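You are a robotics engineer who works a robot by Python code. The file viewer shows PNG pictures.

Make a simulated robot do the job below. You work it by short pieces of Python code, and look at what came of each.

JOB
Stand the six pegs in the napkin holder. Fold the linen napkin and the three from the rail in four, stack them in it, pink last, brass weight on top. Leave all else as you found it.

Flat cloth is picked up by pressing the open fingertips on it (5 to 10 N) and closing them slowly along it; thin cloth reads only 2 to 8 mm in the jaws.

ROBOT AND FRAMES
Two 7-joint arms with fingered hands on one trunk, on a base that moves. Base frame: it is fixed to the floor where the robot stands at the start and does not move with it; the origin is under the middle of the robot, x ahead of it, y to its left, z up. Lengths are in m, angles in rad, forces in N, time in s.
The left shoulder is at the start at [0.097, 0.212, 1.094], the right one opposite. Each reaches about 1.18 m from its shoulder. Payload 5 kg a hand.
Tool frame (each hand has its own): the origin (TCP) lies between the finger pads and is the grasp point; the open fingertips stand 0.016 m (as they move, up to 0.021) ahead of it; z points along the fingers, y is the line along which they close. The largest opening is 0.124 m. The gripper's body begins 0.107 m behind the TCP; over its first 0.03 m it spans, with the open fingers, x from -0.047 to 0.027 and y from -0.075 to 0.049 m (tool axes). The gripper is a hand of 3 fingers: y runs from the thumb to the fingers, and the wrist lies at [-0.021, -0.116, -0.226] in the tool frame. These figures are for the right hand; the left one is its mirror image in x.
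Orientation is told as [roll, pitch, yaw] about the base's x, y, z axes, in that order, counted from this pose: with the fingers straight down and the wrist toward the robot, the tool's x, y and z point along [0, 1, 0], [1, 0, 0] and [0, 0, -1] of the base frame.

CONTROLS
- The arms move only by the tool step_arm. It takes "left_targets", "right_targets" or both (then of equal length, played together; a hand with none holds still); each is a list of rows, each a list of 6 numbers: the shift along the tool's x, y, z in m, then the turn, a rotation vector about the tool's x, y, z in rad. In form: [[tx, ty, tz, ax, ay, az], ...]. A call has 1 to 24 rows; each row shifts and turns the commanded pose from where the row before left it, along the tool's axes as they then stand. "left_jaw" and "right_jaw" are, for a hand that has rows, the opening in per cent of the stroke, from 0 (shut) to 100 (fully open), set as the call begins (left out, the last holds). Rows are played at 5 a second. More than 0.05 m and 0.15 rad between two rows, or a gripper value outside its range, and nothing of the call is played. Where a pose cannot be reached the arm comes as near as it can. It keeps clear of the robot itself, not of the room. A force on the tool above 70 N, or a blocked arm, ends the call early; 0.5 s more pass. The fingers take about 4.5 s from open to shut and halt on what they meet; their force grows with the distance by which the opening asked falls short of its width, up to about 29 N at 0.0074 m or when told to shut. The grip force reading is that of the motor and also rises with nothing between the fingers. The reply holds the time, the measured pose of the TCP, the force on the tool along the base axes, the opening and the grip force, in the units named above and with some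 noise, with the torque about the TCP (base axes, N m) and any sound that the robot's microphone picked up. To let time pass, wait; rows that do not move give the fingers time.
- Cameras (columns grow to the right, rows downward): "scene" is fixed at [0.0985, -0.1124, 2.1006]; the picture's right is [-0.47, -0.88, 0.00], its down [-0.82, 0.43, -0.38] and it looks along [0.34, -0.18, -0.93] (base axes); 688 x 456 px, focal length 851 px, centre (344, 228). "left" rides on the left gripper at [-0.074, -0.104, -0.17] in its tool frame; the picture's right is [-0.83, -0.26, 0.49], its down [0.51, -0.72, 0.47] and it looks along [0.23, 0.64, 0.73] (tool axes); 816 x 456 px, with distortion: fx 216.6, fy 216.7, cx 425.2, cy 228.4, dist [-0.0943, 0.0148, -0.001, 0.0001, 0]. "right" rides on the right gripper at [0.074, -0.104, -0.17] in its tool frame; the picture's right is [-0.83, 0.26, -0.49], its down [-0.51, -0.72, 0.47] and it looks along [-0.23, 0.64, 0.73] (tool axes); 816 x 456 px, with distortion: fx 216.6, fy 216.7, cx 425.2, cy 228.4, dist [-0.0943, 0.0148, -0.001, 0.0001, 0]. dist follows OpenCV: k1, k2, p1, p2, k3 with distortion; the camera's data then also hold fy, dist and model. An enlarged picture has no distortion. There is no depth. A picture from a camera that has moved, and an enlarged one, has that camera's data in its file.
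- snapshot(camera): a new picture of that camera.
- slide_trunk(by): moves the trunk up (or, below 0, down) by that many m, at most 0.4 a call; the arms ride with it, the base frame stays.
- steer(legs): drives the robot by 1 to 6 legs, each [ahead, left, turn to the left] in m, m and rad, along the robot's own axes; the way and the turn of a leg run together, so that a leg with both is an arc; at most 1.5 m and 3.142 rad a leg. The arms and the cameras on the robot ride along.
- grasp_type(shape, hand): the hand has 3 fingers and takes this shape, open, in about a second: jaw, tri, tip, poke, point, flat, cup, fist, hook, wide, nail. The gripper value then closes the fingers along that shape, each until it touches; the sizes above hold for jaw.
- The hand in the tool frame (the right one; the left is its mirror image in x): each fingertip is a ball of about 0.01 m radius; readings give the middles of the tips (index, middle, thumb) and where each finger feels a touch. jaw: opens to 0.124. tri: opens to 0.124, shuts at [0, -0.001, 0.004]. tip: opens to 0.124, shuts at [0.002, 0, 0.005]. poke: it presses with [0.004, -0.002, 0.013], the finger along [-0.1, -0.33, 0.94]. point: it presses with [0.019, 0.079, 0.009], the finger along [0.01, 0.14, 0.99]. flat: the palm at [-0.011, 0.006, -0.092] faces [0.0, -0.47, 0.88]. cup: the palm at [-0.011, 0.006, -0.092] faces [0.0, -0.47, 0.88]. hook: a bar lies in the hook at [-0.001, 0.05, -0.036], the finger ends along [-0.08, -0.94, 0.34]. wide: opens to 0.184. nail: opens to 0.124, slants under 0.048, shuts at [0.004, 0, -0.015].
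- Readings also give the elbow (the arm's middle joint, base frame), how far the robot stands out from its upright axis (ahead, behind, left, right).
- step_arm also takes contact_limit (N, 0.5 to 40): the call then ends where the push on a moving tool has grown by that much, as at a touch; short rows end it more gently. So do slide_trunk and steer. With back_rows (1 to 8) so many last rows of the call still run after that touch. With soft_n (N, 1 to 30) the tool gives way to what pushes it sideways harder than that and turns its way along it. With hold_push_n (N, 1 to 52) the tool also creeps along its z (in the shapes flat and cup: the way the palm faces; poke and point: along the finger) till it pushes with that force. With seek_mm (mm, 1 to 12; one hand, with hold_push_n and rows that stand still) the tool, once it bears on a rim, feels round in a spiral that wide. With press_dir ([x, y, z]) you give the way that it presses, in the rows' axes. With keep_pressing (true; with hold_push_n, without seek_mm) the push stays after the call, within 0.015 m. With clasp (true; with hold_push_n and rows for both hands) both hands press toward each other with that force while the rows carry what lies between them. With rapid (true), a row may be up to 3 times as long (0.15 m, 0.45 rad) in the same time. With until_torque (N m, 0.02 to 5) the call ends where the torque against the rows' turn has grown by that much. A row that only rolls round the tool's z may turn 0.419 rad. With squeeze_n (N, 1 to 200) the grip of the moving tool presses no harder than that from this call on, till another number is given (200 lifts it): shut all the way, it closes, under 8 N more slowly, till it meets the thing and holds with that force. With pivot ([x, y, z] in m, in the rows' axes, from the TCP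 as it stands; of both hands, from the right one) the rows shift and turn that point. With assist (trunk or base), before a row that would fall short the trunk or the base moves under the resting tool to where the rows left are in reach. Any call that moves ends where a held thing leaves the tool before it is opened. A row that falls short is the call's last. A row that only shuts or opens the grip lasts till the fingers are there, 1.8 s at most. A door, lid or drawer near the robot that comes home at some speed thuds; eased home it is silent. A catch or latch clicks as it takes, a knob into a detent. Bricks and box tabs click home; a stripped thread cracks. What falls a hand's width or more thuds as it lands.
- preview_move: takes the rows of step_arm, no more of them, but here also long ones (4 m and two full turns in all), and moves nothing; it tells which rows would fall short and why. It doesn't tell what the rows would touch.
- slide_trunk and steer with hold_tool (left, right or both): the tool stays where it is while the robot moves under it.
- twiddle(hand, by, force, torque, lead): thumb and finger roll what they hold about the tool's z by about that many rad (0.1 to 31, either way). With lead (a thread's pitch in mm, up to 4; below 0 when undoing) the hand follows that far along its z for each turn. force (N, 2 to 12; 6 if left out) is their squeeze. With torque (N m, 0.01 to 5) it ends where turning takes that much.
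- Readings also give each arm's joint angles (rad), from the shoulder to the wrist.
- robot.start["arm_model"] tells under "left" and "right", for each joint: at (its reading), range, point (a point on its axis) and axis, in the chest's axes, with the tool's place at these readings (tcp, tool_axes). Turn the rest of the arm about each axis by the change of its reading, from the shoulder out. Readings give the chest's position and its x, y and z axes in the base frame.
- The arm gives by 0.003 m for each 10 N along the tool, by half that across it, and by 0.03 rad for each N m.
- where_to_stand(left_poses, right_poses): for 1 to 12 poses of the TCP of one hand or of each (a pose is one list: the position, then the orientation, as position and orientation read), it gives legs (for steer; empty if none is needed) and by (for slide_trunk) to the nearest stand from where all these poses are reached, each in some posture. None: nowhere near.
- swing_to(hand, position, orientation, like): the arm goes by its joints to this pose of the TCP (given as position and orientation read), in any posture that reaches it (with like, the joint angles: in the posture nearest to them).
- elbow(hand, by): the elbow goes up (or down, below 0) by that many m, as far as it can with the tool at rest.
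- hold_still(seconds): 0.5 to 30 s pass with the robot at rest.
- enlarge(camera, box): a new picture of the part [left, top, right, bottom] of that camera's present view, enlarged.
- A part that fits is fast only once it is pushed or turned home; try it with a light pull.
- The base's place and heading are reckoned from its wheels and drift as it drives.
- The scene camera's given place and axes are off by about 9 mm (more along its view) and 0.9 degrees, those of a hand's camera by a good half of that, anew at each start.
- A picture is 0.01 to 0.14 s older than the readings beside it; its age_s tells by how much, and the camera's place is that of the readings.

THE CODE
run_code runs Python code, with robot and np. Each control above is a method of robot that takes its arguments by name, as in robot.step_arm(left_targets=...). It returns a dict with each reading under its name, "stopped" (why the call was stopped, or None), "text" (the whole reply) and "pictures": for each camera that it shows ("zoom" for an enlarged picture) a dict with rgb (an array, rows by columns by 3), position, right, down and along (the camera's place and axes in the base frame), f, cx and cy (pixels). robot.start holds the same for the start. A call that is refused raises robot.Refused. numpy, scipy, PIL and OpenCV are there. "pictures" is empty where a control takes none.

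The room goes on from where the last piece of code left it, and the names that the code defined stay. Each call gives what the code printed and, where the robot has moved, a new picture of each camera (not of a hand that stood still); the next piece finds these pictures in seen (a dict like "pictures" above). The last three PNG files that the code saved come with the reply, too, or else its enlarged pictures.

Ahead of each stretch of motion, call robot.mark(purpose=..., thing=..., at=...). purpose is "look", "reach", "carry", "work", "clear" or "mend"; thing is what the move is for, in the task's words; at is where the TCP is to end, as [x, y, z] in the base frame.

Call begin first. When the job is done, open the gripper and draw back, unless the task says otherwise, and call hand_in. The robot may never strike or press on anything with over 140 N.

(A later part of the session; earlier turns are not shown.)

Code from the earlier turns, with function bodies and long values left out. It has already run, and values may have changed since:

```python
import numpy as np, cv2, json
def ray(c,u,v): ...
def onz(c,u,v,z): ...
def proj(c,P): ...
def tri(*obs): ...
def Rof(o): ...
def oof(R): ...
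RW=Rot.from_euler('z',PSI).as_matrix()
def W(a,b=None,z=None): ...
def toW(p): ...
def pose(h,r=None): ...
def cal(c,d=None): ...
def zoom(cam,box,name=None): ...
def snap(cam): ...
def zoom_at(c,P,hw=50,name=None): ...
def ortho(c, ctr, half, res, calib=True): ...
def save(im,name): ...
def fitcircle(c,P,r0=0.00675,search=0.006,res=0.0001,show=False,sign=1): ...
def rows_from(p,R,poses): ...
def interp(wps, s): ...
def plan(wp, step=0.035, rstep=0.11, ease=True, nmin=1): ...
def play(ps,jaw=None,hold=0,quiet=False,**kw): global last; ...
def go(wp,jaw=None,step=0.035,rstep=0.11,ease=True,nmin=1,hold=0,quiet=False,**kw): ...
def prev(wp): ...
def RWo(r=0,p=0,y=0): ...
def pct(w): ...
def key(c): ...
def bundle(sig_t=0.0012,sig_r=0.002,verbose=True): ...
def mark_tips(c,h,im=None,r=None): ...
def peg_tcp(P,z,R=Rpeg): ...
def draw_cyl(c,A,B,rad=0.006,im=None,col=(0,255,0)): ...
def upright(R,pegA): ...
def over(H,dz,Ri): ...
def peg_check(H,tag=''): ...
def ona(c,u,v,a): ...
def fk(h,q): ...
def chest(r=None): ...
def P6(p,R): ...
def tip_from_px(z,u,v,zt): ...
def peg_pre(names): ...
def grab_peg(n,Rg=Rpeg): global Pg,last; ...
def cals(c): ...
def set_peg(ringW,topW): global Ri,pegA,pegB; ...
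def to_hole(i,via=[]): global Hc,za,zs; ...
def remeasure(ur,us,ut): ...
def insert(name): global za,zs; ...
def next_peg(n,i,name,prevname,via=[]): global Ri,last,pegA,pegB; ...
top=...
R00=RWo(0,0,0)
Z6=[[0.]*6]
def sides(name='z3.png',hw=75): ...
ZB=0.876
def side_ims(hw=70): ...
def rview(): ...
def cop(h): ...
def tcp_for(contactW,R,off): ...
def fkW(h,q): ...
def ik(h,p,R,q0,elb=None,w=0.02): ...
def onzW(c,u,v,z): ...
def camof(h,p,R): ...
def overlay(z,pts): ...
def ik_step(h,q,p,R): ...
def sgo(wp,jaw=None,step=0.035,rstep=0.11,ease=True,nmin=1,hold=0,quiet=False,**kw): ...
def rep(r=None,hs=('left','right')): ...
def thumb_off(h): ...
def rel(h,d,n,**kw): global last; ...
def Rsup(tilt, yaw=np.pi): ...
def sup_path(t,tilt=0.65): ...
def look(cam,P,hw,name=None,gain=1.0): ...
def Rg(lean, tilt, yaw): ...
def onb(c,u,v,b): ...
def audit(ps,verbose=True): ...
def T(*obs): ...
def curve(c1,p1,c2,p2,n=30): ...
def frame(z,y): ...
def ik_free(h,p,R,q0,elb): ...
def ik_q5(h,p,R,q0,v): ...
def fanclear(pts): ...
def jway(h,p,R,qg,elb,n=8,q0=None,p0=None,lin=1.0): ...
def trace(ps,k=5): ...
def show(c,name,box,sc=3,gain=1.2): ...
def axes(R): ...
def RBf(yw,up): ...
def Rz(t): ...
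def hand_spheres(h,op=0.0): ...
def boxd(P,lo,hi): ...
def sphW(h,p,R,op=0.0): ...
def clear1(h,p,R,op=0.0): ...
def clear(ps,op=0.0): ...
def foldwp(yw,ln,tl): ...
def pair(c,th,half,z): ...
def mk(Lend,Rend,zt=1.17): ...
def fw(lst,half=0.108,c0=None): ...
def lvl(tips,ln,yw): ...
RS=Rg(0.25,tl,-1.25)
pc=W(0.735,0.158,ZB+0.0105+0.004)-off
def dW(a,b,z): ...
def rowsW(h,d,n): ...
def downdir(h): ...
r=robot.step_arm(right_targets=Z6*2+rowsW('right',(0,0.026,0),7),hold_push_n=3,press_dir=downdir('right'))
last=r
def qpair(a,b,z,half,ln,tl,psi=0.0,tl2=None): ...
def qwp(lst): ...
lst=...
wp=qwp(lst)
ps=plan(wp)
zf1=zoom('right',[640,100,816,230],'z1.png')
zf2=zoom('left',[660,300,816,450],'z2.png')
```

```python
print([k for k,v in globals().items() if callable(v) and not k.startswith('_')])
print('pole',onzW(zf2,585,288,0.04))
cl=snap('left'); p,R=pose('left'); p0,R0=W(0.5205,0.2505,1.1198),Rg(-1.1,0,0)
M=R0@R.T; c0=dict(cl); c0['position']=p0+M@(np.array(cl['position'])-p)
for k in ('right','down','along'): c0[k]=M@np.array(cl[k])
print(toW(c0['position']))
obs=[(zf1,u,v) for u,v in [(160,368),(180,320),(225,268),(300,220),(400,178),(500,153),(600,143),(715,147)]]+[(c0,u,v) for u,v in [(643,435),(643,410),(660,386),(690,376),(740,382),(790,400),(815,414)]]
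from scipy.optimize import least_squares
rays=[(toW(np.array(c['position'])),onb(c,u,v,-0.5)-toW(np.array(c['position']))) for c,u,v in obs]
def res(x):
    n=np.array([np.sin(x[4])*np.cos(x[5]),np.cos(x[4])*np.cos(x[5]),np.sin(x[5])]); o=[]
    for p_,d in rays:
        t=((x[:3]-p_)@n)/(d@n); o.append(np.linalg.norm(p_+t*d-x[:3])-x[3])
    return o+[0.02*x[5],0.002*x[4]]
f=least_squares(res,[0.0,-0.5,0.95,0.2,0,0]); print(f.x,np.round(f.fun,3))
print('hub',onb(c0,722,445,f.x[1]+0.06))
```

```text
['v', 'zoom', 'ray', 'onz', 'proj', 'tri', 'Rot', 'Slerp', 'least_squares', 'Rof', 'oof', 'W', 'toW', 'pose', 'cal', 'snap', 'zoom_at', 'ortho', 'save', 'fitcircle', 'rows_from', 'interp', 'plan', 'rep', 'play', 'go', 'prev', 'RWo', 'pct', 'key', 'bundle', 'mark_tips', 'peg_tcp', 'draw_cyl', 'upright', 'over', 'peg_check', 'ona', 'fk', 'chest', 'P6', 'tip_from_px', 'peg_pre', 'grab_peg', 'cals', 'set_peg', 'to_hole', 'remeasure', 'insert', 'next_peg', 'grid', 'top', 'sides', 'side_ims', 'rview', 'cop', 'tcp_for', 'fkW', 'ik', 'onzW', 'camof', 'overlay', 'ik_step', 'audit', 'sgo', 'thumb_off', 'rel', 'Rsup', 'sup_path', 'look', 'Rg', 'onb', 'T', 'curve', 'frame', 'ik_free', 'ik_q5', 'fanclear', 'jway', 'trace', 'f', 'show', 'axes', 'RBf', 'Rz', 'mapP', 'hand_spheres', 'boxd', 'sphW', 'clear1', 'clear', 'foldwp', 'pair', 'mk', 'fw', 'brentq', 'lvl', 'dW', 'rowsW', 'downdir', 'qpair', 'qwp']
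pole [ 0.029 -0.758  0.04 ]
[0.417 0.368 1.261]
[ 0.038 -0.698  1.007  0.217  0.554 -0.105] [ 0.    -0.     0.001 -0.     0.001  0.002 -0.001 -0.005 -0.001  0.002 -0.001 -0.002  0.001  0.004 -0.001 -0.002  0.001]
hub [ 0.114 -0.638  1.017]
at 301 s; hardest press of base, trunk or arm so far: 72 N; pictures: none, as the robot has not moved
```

```python
cs=list(audit.__code__.co_consts)
cs=[{0.22:0.25,0.44:0.55,1.17:1.24}.get(c,c) if isinstance(c,float) else c for c in cs]
audit.__code__=audit.__code__.replace(co_consts=tuple(cs))
PSQ=-0.12
RQ={'left':Rz(PSQ)@Rg(-0.3,0.065,0),'right':Rz(PSQ)@Rg(0.3,0.065,0)}
MID={'left':np.array([0.0165,0.035,0.005]),'right':np.array([-0.0165,0.035,0.005])}
def tcp_mid(h,a,b,z): return W(a,b,z)-RQ[h]@MID[h]
pr,Rr=pose('right'); pl,Rl=pose('left')
hR=tcp_mid('right',0.653,0.076,ZB+0.012+0.04); hL=tcp_mid('left',0.668,0.192,ZB+0.012+0.04)
print(toW(hR),toW(hL))
wp={'right':[(pr+dW(0,-0.003,0.03),Rr),(W(0.68,0.13,0.96),Rg(0.3,0.0,-0.7)),(W(0.63,0.09,0.955),Rz(PSQ)@Rg(0.3,0.05,-0.1)),(hR,RQ['right'])],
    'left':[(pl,Rl),(W(0.55,0.2,1.0),Rl),(W(0.60,0.195,0.965),RQ['left']),(hL,RQ['left'])]}
ps=plan(wp); audit(ps); clear(ps,0.05); r=prev(wp)
```

```text
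[0.629 0.106 0.922] [0.636 0.211 0.939]
audit right fan 0.387 cab 0.011 limit -1.02 elbow end [ 0.49 -0.13  1.2 ] q [ 1.46  0.34 -1.7   1.64  0.76 -2.18  1.46]
audit left fan 0.849 cab 0.203 limit 0.61 elbow end [0.39 0.72 1.2 ] q [ 1.39  0.75 -1.89  1.49  0.41  0.72  1.98]
clear right peg 0.135@11 wall 0.136@11 wt 0.209@11 iron 0.021@13 board 0.013@0 rail 0.070@6 cab 0.204@9 back -0.057@0 n 14
clear left peg 0.252@11 wall 0.248@11 wt 0.285@7 iron -0.058@6 board 0.012@13 rail 0.266@10 cab 0.291@0 back 0.186@13 n 14
hands apart -0.022@10
left hand would fall short: row 2 (row 2: the arm would meet the other arm; short by 0.013 m and 0.0 rad; another posture of the arm reaches the last pose; with assist the robot looks for a place from which the rows are in reach)
right hand would fall short: row 2 (row 2: the arm would meet the other arm; short by 0.071 m and 0.419 rad; another posture of the arm reaches the last pose; with assist the robot looks for a place from which the rows are in reach)
left fingertips at the last pose, as now bent (base frame): [[0.708, 0.001, 1.021], [0.719, 0.02, 1.013], [0.651, 0.045, 1.018]]
right fingertips at the last pose, as now bent (base frame): [[0.689, -0.191, 0.833], [0.666, -0.201, 0.832], [0.664, -0.149, 0.781]]
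at 301 s; hardest press of base, trunk or arm so far: 72 N; pictures: scene
```

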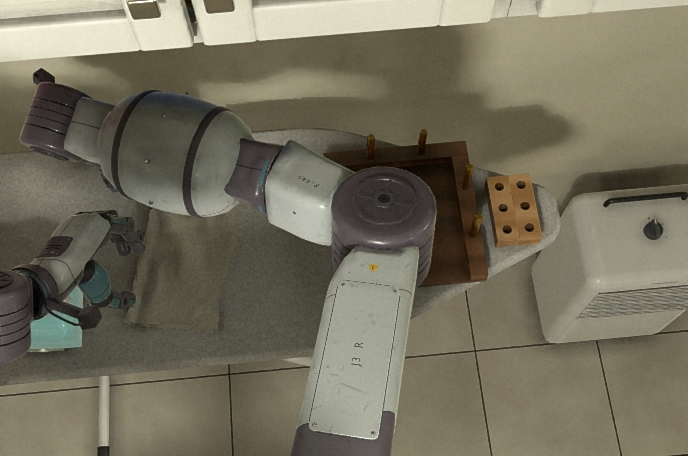

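```python
import types
used=set()
for k,v in list(globals().items()):
    if isinstance(v,types.FunctionType) and v.__globals__ is globals():
        def names(co):
            s=set(co.co_names)
            for c in co.co_consts:
                if isinstance(c,types.CodeType): s|=names(c)
            return s
        for n in names(v.__code__):
            if n in globals() and not isinstance(globals()[n],(types.FunctionType,types.ModuleType,type)): used.add((n,k))
from collections import defaultdict
D=defaultdict(list)
for n,k in used: D[n].append(k)
for n in D: print(n,D[n])
```

```text
PT ['grab_peg', 'peg_pre', 'to_hole', 'next_peg']
x ['ik', 'bundle', 'fitcircle', 'ik_q5', 'ik_free']
DW ['peg_pre', 'next_peg', 'grab_peg', 'cals']
C0 ['fw', 'mk']
last ['play', 'cop', 'trace', 'next_peg', 'thumb_off', 'rel', 'mark_tips', 'rep', 'audit', 'chest', 'grab_peg', '_rep', 'pose', 'jway']
zs ['insert', 'to_hole', 'remeasure']
dth ['mapP']
Pg ['grab_peg']
pegB ['set_peg', 'remeasure', 'over', 'next_peg', 'peg_check', 'insert']
RQ ['tcp_mid']
robot ['prev', 'zoom', 'next_peg', 'snap', 'sgo', 'grab_peg', 'rel', 'insert', 'play']
R0 ['Rof', 'oof']
RW ['rep', 'W', '_rep', 'Rsup', 'RWo', 'toW', 'frame', 'sup_path', 'Rg']
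Hc ['to_hole', 'insert']
za ['insert', 'to_hole', 'remeasure']
AM ['fk', 'ik', 'audit']
GROUPS ['bundle']
OBS ['bundle']
pr ['mapP']
pegA ['set_peg', 'next_peg', 'peg_check']
Ri ['set_peg', 'to_hole', 'next_peg', 'insert']
GOFF ['peg_tcp']
WEIGHT ['clear1']
PEGS ['clear1']
MID ['tcp_mid']
r_ ['ik_free', 'bundle', 'curve', 'ik_step', 'plan', 'ik_q5']
ZG ['next_peg', 'grab_peg']
S0 ['peg_check', 'top', 'look']
PH ['mk', 'fw']
ZT ['next_peg', 'grab_peg']
CAL ['cal', 'bundle']
snap_cache ['camof']
ZB ['top', 'clear1']
pR ['mapP']
FIX ['bundle']
Rpeg ['next_peg']
snap_pose ['camof']
dF ['fw']
rays ['res']
at 301 s; hardest press of base, trunk or arm so far: 72 N; pictures: none, as the robot has not moved
```

```python
R0=np.array([[0,1,0],[1,0,0],[0,0,-1.0]]).T
print(R00)
pr,Rr=pose('right'); pl,Rl=pose('left')
print(np.abs(Rr-RS).max(), np.abs(Rl-Rg(-0.3,0.0,-0.1)).max())
RQ={'left':Rz(PSQ)@Rg(-0.3,0.065,0),'right':Rz(PSQ)@Rg(0.3,0.065,0)}
print(axes(RQ['right']))
hR=tcp_mid('right',0.653,0.076,ZB+0.012+0.04); hL=tcp_mid('left',0.668,0.192,ZB+0.012+0.04)
print(toW(hR),toW(hL))
```

```text
[[ 0.392  0.92   0.   ]
 [ 0.92  -0.392  0.   ]
 [ 0.     0.    -1.   ]]
0.0023024490852993212 0.0026866638382827823
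[[ 0.095  0.951  0.295]
 [ 0.991 -0.119  0.065]
 [ 0.097  0.286 -0.953]]
[0.619 0.094 0.935] [0.631 0.182 0.935]
at 301 s; hardest press of base, trunk or arm so far: 72 N; pictures: none, as the robot has not moved
```

```python
wp={'right':[(pr+dW(0,-0.003,0.03),Rr),(W(0.68,0.13,0.96),Rg(0.3,0.0,-0.7)),(W(0.63,0.09,0.955),Rz(PSQ)@Rg(0.3,0.05,-0.1)),(hR,RQ['right'])],
    'left':[(pl,Rl),(W(0.55,0.205,1.0),Rl),(W(0.60,0.2,0.965),RQ['left']),(hL,RQ['left'])]}
ps=plan(wp); audit(ps); clear(ps,0.05); r=prev(wp)
```

```text
audit right fan 0.107 cab 0.106 limit 0.24 elbow end [ 0.33 -0.38  1.25] q [ 1.46  0.97 -1.73  2.19  0.39 -1.05  1.8 ]
audit left fan 0.735 cab 0.126 limit 0.15 elbow end [0.43 0.7  1.27] q [ 1.59  0.69 -1.86  2.07  0.46 -0.96  1.77]
clear right peg 0.125@11 wall 0.140@11 wt 0.181@13 iron 0.095@2 board 0.017@0 rail 0.110@0 cab 0.150@5 back 0.134@0 n 14
clear left peg 0.243@13 wall 0.237@13 wt 0.279@13 iron 0.037@13 board 0.042@13 rail 0.225@13 cab 0.199@6 back 0.245@13 n 14
hands apart -0.003@13
every row is in reach
left fingertips at the last pose, as now bent (base frame): [[0.678, -0.105, 0.936], [0.689, -0.087, 0.928], [0.62, -0.063, 0.93]]
right fingertips at the last pose, as now bent (base frame): [[0.643, -0.165, 0.935], [0.631, -0.185, 0.927], [0.577, -0.137, 0.929]]
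at 301 s; hardest press of base, trunk or arm so far: 72 N; pictures: scene
```

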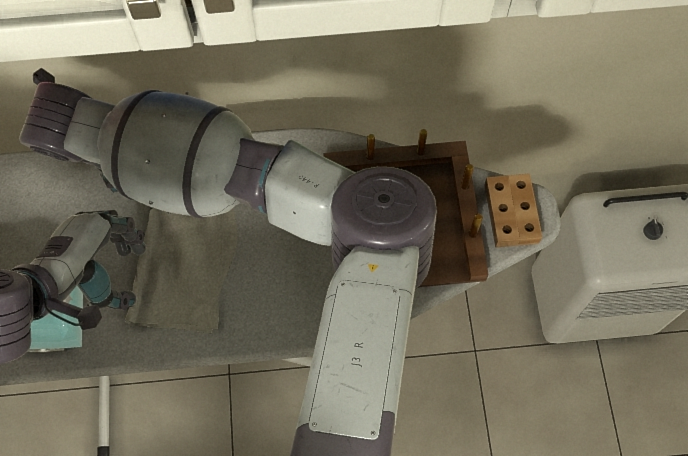

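```python
LN=0.36
RQ={'left':Rz(PSQ)@Rg(-LN,0.078,0),'right':Rz(PSQ)@Rg(LN,0.078,0)}
hR=tcp_mid('right',0.653,0.076,ZB+0.012+0.035); hL=tcp_mid('left',0.668,0.195,ZB+0.012+0.035)
wp={'right':[(pr+dW(0,-0.003,0.03),Rr),(W(0.68,0.13,0.96),Rg(0.3,0.0,-0.7)),(W(0.63,0.09,0.955),Rz(PSQ)@Rg(LN,0.05,-0.1)),(hR,RQ['right'])],
    'left':[(pl,Rl),(W(0.55,0.205,1.0),Rl),(W(0.60,0.2,0.965),RQ['left']),(hL,RQ['left'])]}
clear(plan(wp),0.05)
robot.mark(purpose='reach',thing='linen napkin, middle line for the second fold',at=list(tcp_mid('right',0.653,0.076,ZB+0.012)))
sgo(wp)
print(np.array(last['right_fingertips']),np.array(last['left_fingertips']))
top('scene',(0.62,0.14),(0.17,0.13),res=0.0004,name='z1.png',gain=1.6); top('left',(0.62,0.14),(0.17,0.13),res=0.0004,name='z2.png',gain=1.7); top('right',(0.62,0.14),(0.17,0.13),res=0.0004,name='z3.png',gain=1.9)
```

```text
clear right peg 0.114@13 wall 0.136@13 wt 0.167@13 iron 0.095@2 board 0.017@0 rail 0.110@0 cab 0.150@5 back 0.134@0 n 14
clear left peg 0.247@13 wall 0.240@13 wt 0.281@13 iron 0.023@13 board 0.037@13 rail 0.230@12 cab 0.199@6 back 0.245@13 n 14
hands apart 0.007@3
audit right fan 0.094 cab 0.106 limit 0.24 elbow end [ 0.32 -0.38  1.25] q [ 1.42  1.   -1.72  2.19  0.33 -0.98  1.84]
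audit left fan 0.735 cab 0.126 limit 0.15 elbow end [0.42 0.71 1.26] q [ 1.56  0.72 -1.85  2.07  0.41 -0.9   1.8 ]
r W [0.619 0.094 0.93 ] rpy [ 0.358 -0.077 -0.123] F [ 0.2 -0.1  0. ] Tb 0.05 open 0.0498 g 0.0 elb [ 0.32 -0.38  1.24] t 304.4
l W [0.631 0.186 0.931] rpy [-0.361 -0.077 -0.124] F [0.2 0.1 0. ] Tb 0.00 open 0.051 g 0.0 elb [0.42 0.71 1.26] t 304.4
[[ 0.009  0.035  0.005]
 [-0.017  0.035  0.005]
 [ 0.    -0.035  0.004]] [[-0.008  0.035  0.004]
 [ 0.015  0.035  0.005]
 [ 0.    -0.036  0.002]]
at 304 s; hardest press of base, trunk or arm so far: 72 N; pictures: scene, right, left, z1.png, z2.png, z3.png
```

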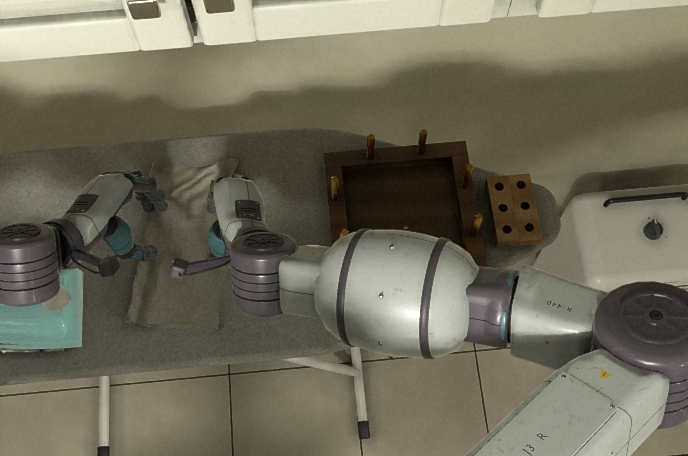

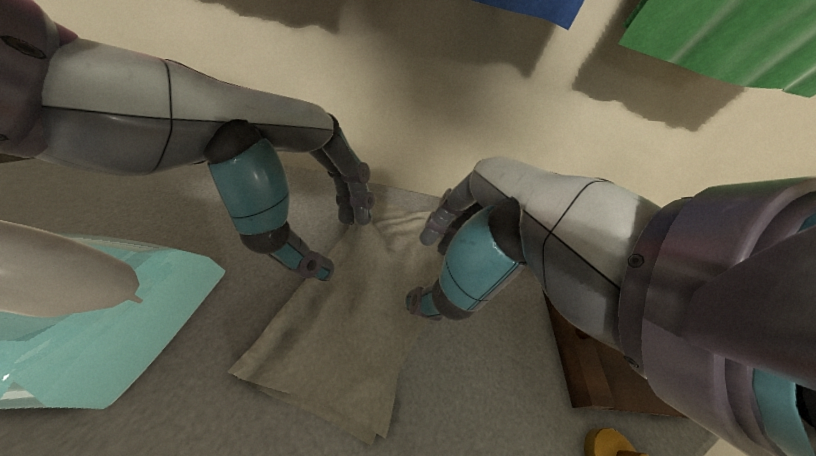

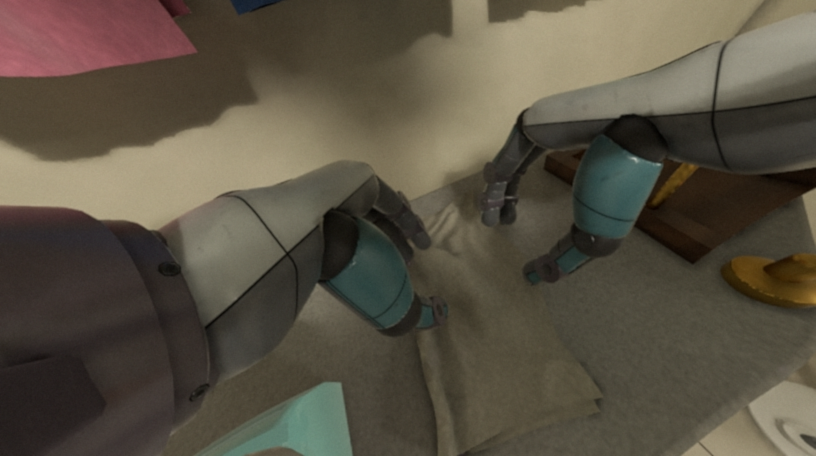

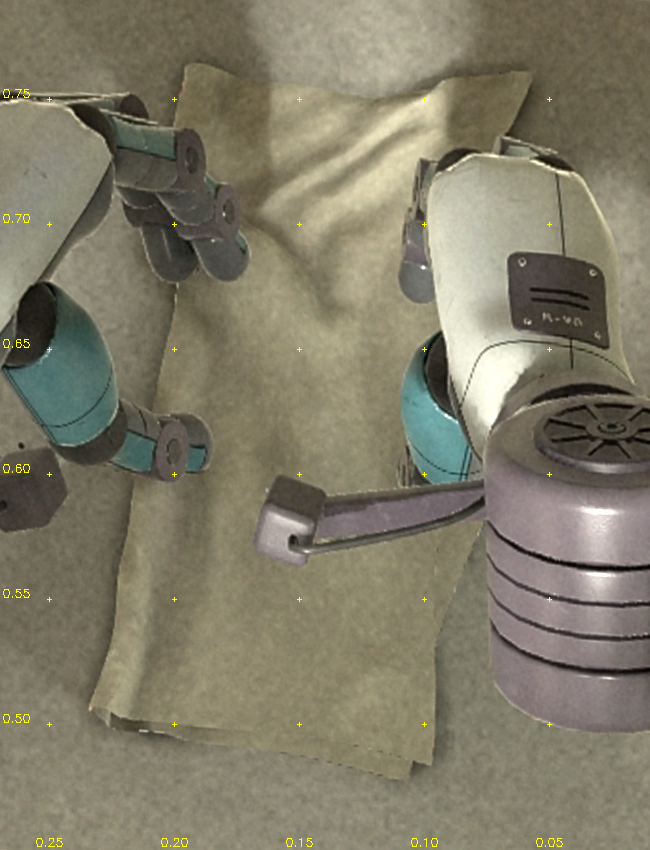

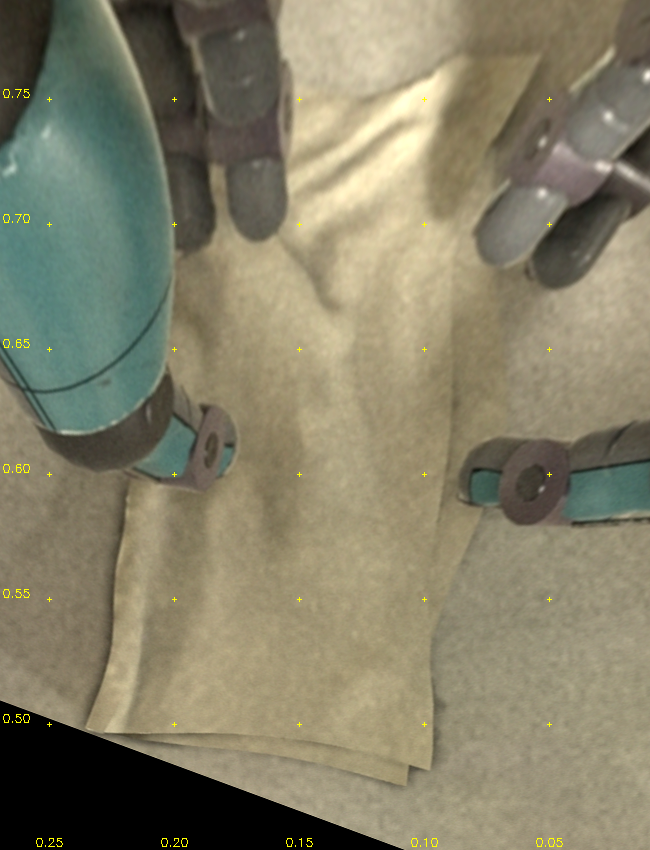

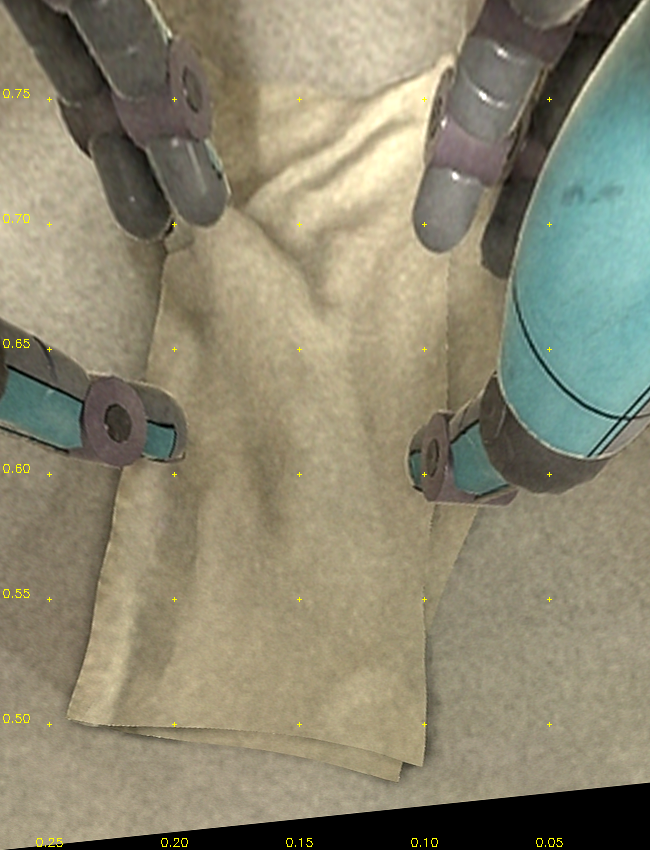

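```python
cR=tcp_mid('right',0.655,0.078,ZB+0.016); cL=tcp_mid('left',0.670,0.191,ZB+0.016)
wp={'right':[(cR,RQ['right'])],'left':[(cL,RQ['left'])]}
clear(plan(wp),0.05)
go(wp,nmin=4)
F0={h:np.array(last[h+'_contact_force']) for h in ('left','right')}; T0={h:np.array(last[h+'_ft_torque']) for h in ('left','right')}
r=robot.step_arm(left_targets=Z6*6,right_targets=Z6*6,hold_push_n=6); last=r
def copy_(h):
    F=np.array(last[h+'_contact_force'])-F0[h]; Tq=np.array(last[h+'_ft_torque'])-T0[h]
    Fw=RW.T@F if np.allclose(RW@np.array([1,0,0]),dW(1,0,0)) else RW@F; Tw=RW.T@Tq if np.allclose(RW@np.array([1,0,0]),dW(1,0,0)) else RW@Tq
    zc=-0.02
    return np.round(Fw,1), np.round([(zc*Fw[0]-Tw[1])/Fw[2],(Tw[0]+zc*Fw[1])/Fw[2]],3)
for h in ('right','left'): print(h,toW(pose(h)[0]),copy_(h),last[h+'_opening'])
print(r['stopped'])
zl=zoom('left',[400,170,620,340],'z1.png'); zr=zoom('right',[260,170,480,340],'z2.png')
```

```text
clear right peg 0.098@0 wall 0.125@0 wt 0.146@0 iron 0.168@0 board 0.006@0 rail 0.269@0 cab 0.273@0 back 0.260@0 n 1
clear left peg 0.243@0 wall 0.235@0 wt 0.276@0 iron 0.003@0 board 0.006@0 rail 0.252@0 cab 0.261@0 back 0.243@0 n 1
hands apart 0.018@0
r W [0.621 0.096 0.899] rpy [ 0.363 -0.075 -0.119] F [-0.4  0.2  0. ] Tb -0.04 open 0.0498 g 0.1 elb [ 0.32 -0.38  1.23] t 305.7
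l W [0.633 0.182 0.9  ] rpy [-0.36  -0.077 -0.115] F [ 0.2  0.5 -0.1] Tb -0.00 open 0.051 g 0.0 elb [0.42 0.7  1.24] t 305.7
right [0.622 0.098 0.896] (array([-0.5, -1.7,  5. ]), array([-0.029,  0.009])) 0.0502
left [0.633 0.18  0.897] (array([0.3, 0.6, 4.8]), array([-0.035,  0.019])) 0.0496
None
at 307 s; hardest press of base, trunk or arm so far: 72 N; pictures: scene, right, left, z1.png, z2.png
```

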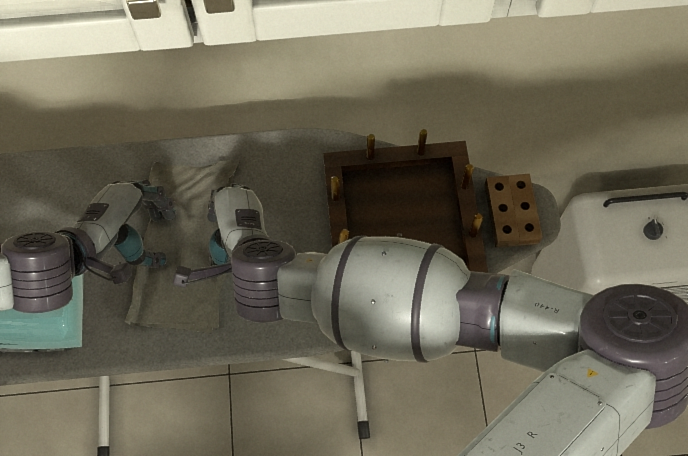

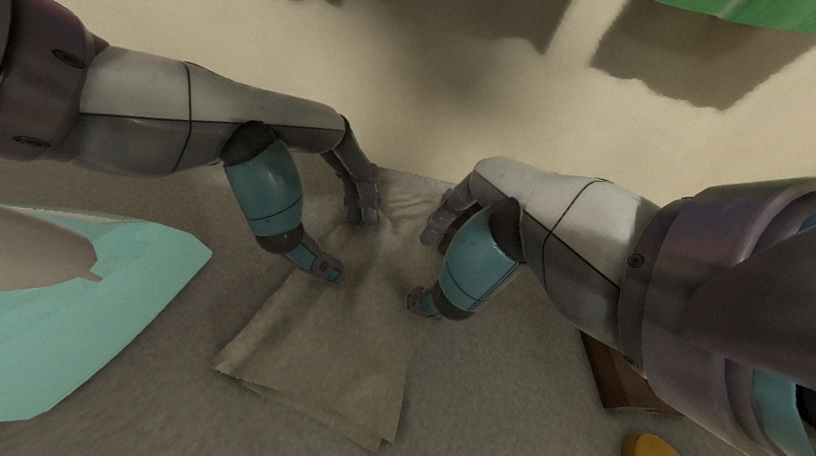

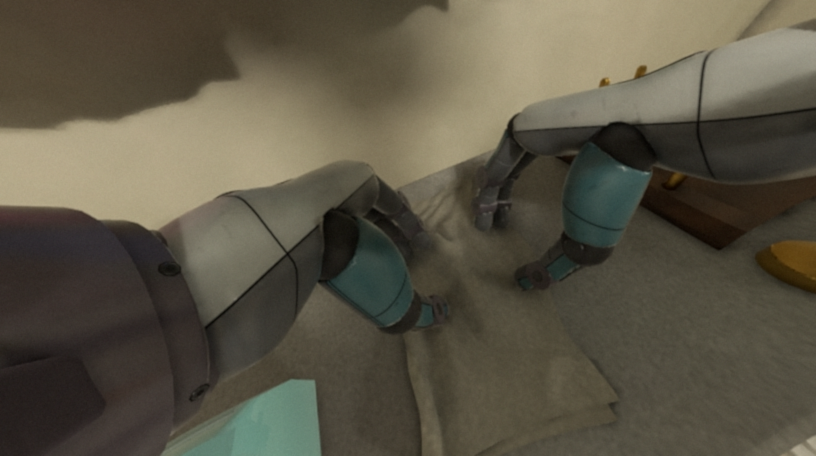

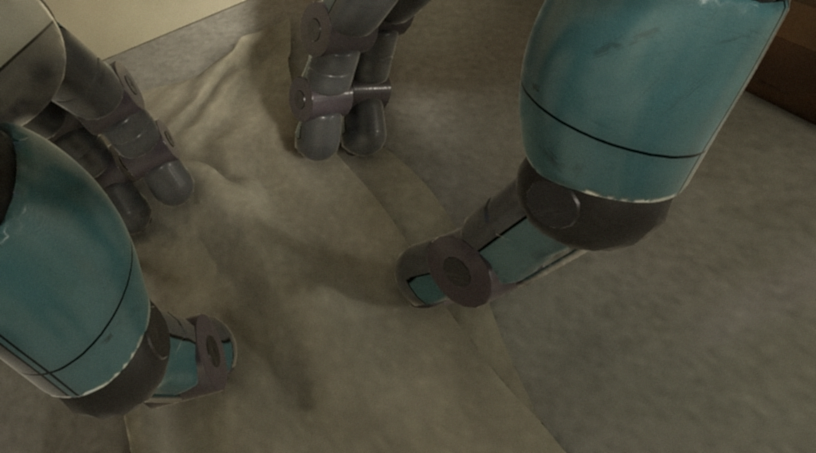

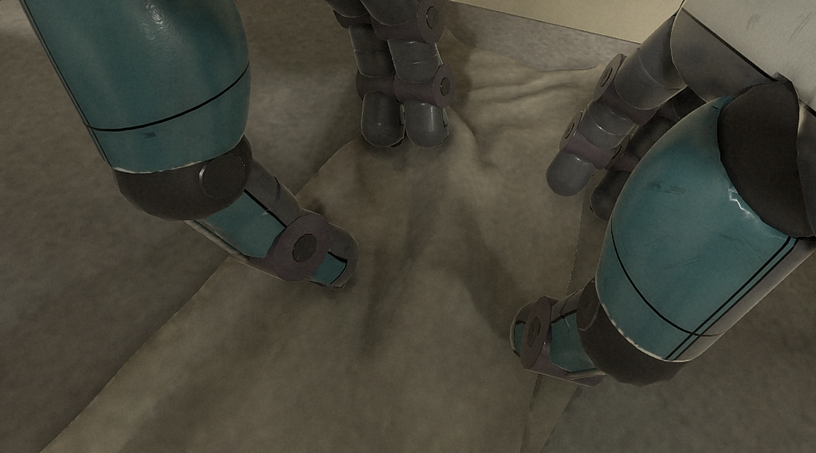

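```python
zi=zoom('right',[0,90,260,420],'z1.png'); zj=zoom('scene',[0,220,130,370],'z2.png')
```

```text
at 307 s; hardest press of base, trunk or arm so far: 72 N; pictures: z1.png, z2.png
```

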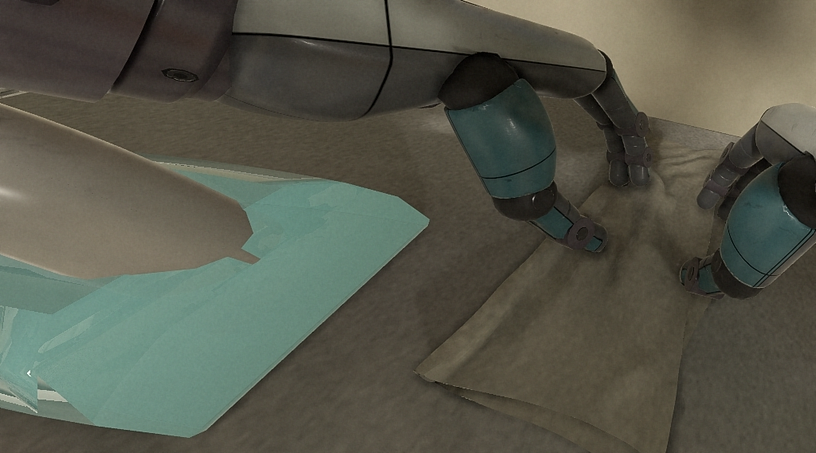

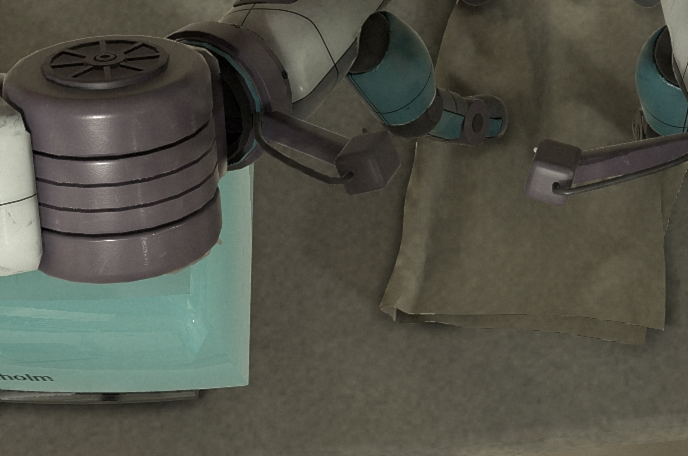

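```python
robot.mark(purpose='work',thing='linen napkin, pinch up the middle line',at=list(pose('right')[0]+dW(-0.024,0.003,0)))
rr=[[0,0,0,0.011,0,0]]*2+Z6*2
r=robot.step_arm(left_targets=rr,right_targets=rr,hold_push_n=6); last=r
for h in ('right','left'): print(h,toW(pose(h)[0]),copy_(h),last[h+'_opening'])
```

```text
right [0.623 0.099 0.896] (array([ 0.5, -1.3,  5.3]), array([ 0.022, -0.007])) 0.0491
left [0.633 0.179 0.896] (array([0.2, 0.3, 4.6]), array([0.038, 0.025])) 0.0525
at 309 s; hardest press of base, trunk or arm so far: 72 N; pictures: scene
```

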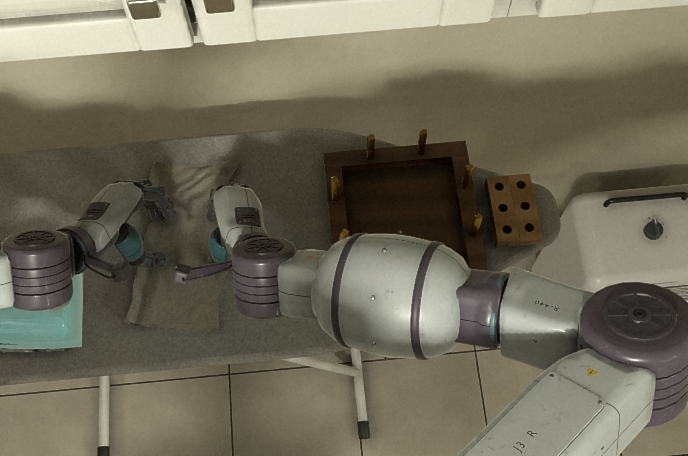

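```python
uQ=np.array([np.cos(PSQ),np.sin(PSQ),0])
rl=rowsW('left',-0.0245*uQ,9)+Z6*4; rr=rowsW('right',-0.0245*uQ,9)+Z6*4
r=robot.step_arm(left_targets=rl,right_targets=rr,left_jaw=0,right_jaw=0,hold_push_n=6); last=r
for h in ('right','left'): print(h,toW(pose(h)[0]),copy_(h),last[h+'_opening'],last[h+'_gripper_force'])
print(r['stopped'])
zl=zoom('left',[370,170,640,400],'z1.png'); zr=zoom('right',[220,170,500,400],'z2.png'); top('scene',(0.62,0.14),(0.17,0.13),res=0.0004,name='z3.png',gain=1.6)
```

```text
right [0.621 0.099 0.896] (array([ 0.5, -0.4,  0.5]), array([0.022, 0.122])) 0.0315 0.2
left [0.631 0.179 0.895] (array([-0.1, -0.4,  0.2]), array([0.237, 0.133])) 0.0178 29.6
stopped in row 3 (left hand): the held thing left the tool; the commanded pose is now the measured one
at 311 s; hardest press of base, trunk or arm so far: 72 N; pictures: scene, right, left, z1.png, z2.png, z3.png
```

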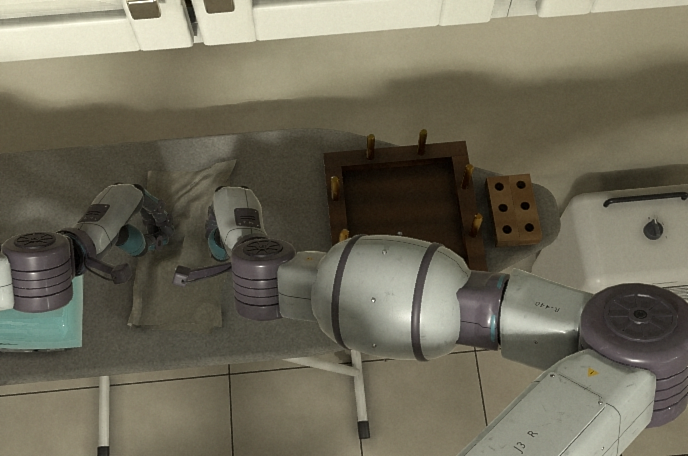

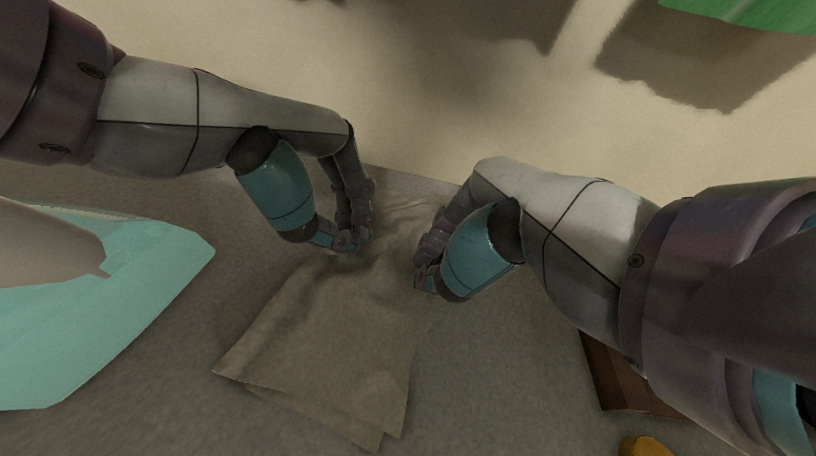

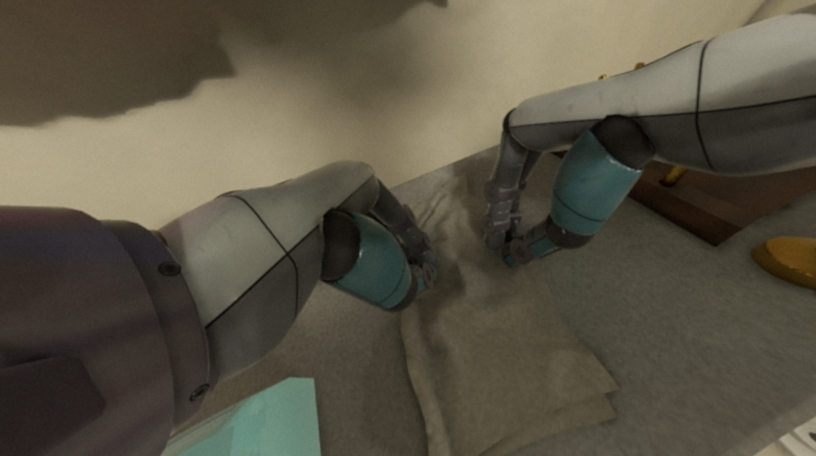

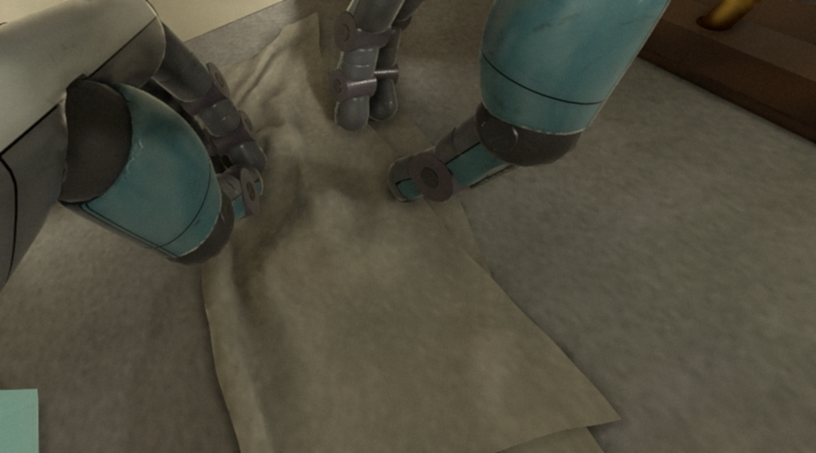

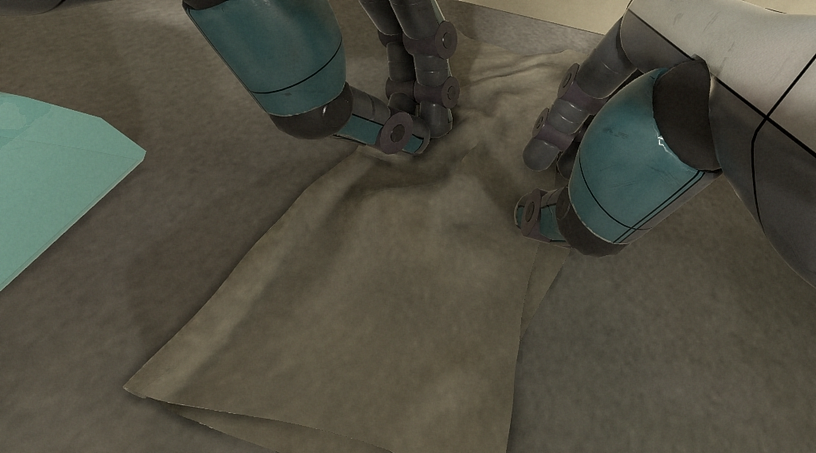

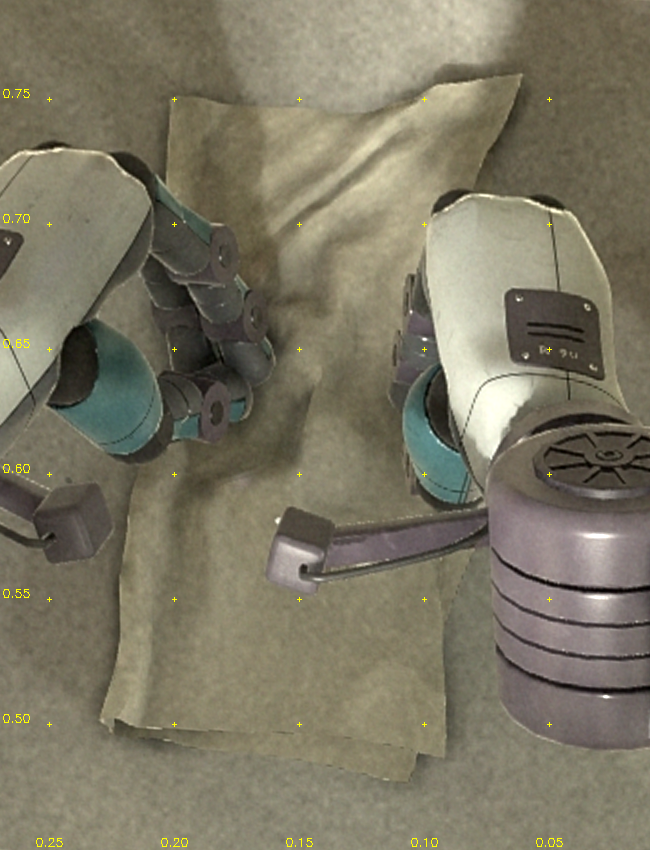

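```python
r=robot.hold_still(seconds=0.5); last=r
for h in ('right','left'): print(h,toW(pose(h)[0]),copy_(h),last[h+'_opening'],last[h+'_gripper_force'],last[h+'_fingertips'])
print(r['text'][:1500])
zl=zoom('left',[390,190,570,320],'z1.png'); zr=zoom('right',[290,190,470,320],'z2.png'); top('scene',(0.62,0.14),(0.17,0.13),res=0.0004,name='z3.png',gain=1.6)
```

```text
right [0.621 0.099 0.898] (array([ 1.8, -0.9,  4.5]), array([-0.   , -0.003])) 0.0 14.9 [[0.0086, 0.0051, 0.0058], [-0.016, 0.0026, 0.0048], [0.0003, -0.0096, 0.0047]]
left [0.631 0.179 0.895] (array([ 0.7, -0.4,  2.6]), array([0.018, 0.018])) 0.0023 26.3 [[-0.0081, 0.0096, 0.0041], [0.0159, 0.0041, 0.0008], [-0.0003, -0.0013, -0.0002]]
clock: 311.5
left_position: [0.6509, -0.0824, 0.8954]
left_orientation: [-0.358, -0.063, -0.525]
left_contact_force: [0.9, -0.3, 2.5]
left_mean force: [0.91, -0.31, 2.52]
left_ft_torque: [-0.04, -0.05, -0.06]
left_opening: 0.0023
left_gripper_force: 26.3
left_shape: jaw
left_fingertips: [[-0.0081, 0.0096, 0.0041], [0.0159, 0.0041, 0.0008], [-0.0003, -0.0013, -0.0002]]
left_touch: [-, [0.0159, 0.0001, 0.0075], -]
left_joint angles: [1.506, 0.693, -1.85, 2.016, 0.372, -0.874, 1.803]
left_elbow: [0.6592, 0.4799, 1.238]
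right_position: [0.6103, -0.1521, 0.8976]
right_orientation: [0.358, -0.068, -0.506]
right_contact_force: [1.0, -1.2, 4.5]
right_mean force: [1.27, -0.95, 4.21]
right_ft_torque: [-0.1, -0.04, 0.04]
right_opening: 0.0
right_gripper_force: 14.9
right_shape: jaw
right_fingertips: [[0.0086, 0.0051, 0.0058], [-0.016, 0.0026, 0.0048], [0.0003, -0.0096, 0.0047]]
right_touch: [-, [-0.0214, -0.0018, 0.0137], -]
right_joint angles: [1.372, 0.967, -1.724, 2.136, 0.293, -0.946, 1.843]
right_elbow: [0.1512, -0.474, 1.2301]
trunk travel left (down, up): [-0.539, 0.025]
robot x, y, heading: [0.1024, 0.1818, -0.4]
stands out: [0.67, 0.26, 0.58, 0.67]
chest position: [0.1076, 0.1793, 1.3606]
chest axes: [[0.9, -0.3785, -0.2162], [0.3877, 0.9218, 0.0], [0.1993, -0.0838, 0.9764]]
hardest press of base, trunk or arm so far: 72 N
stops so far: 2
at 313 s; hardest press of base, trunk or arm so far: 72 N; pictures: scene, left, z1.png, z2.png, z3.png
```

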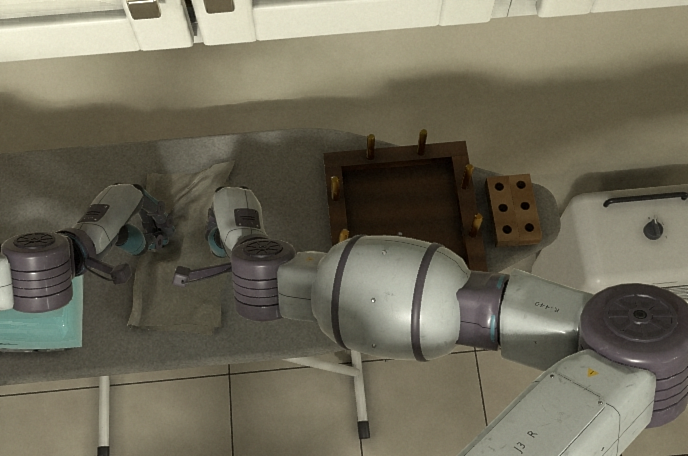

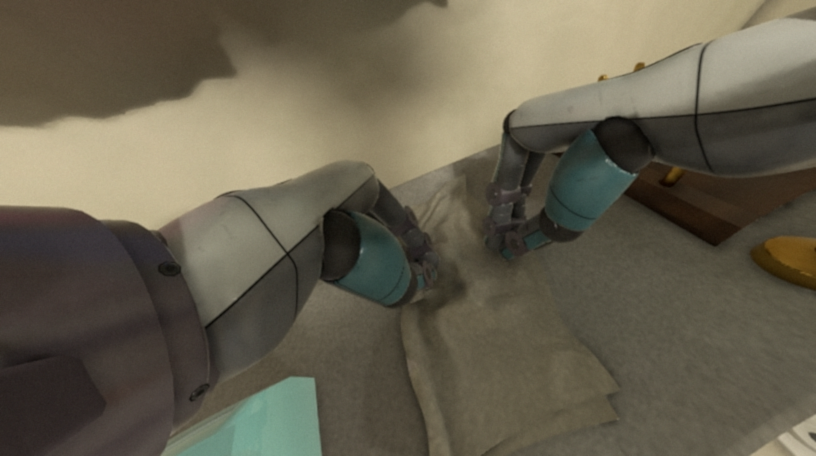

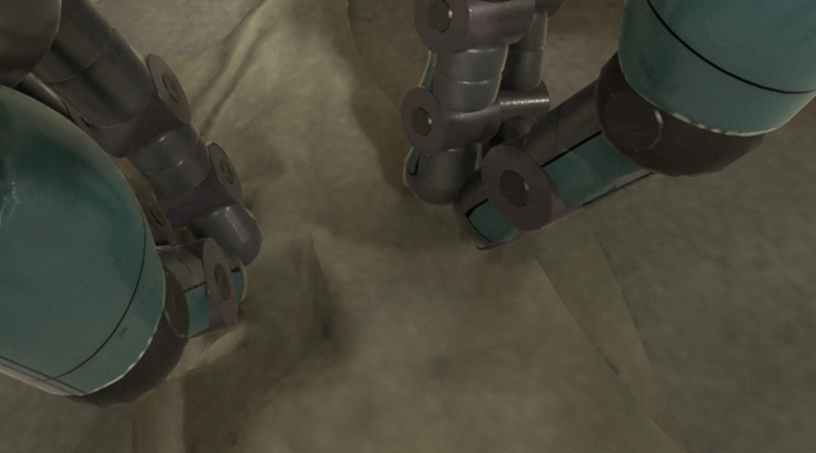

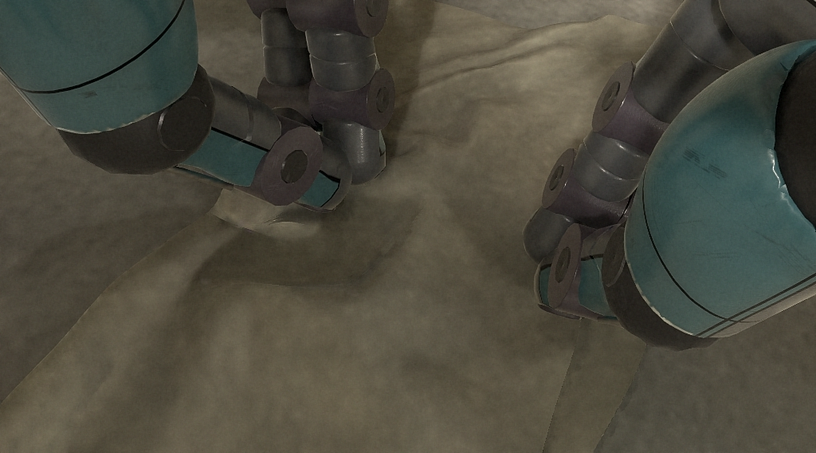

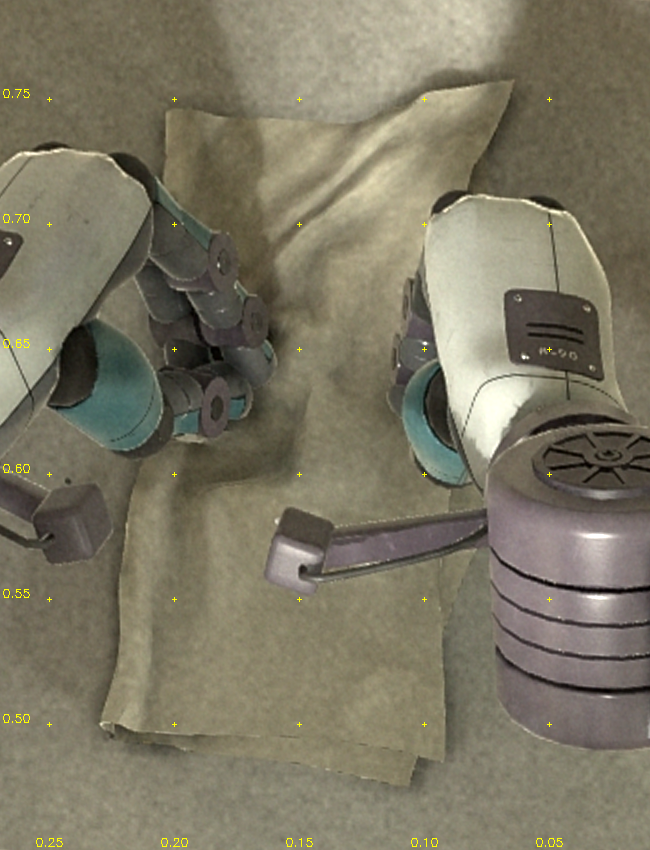

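```python
robot.mark(purpose='mend',thing='linen napkin, set the fingertips anew for the pinch',at=list(tcp_mid('right',0.648,0.079,ZB+0.03)))
r=robot.step_arm(left_targets=rowsW('left',(0,0,0.004),1)+rowsW('left',(0,0,0.016),4),right_targets=rowsW('right',(0,0,0.004),1)+rowsW('right',(0,0,0.016),4),left_jaw=pct(0.05),right_jaw=pct(0.05)); last=r
print(r['stopped'])
RQ={'left':Rz(PSQ)@Rg(-LN,0.066,0),'right':Rz(PSQ)@Rg(LN,0.064,0)}
hR=tcp_mid('right',0.648,0.078,ZB+0.032); hL=tcp_mid('left',0.662,0.196,ZB+0.032)
go({'right':[(hR,RQ['right'])],'left':[(hL,RQ['left'])]},nmin=3,hold=1)
zl=zoom('left',[370,170,640,400],'z1.png'); top('right',(0.62,0.14),(0.17,0.13),res=0.0004,name='z2.png',gain=1.9); top('left',(0.62,0.14),(0.17,0.13),res=0.0004,name='z3.png',gain=1.7)
```

```text
None
r W [0.615 0.095 0.916] rpy [ 0.359 -0.066 -0.117] F [-0.2  0.1 -0.1] Tb -0.03 open 0.0479 g 0.0 elb [ 0.32 -0.38  1.24] t 315.7
l W [0.625 0.187 0.916] rpy [-0.359 -0.07  -0.122] F [-0.1  0.2 -0.3] Tb -0.04 open 0.0483 g 0.1 elb [0.41 0.71 1.25] t 315.7
at 316 s; hardest press of base, trunk or arm so far: 72 N; pictures: scene, right, left, z1.png, z2.png, z3.png
```

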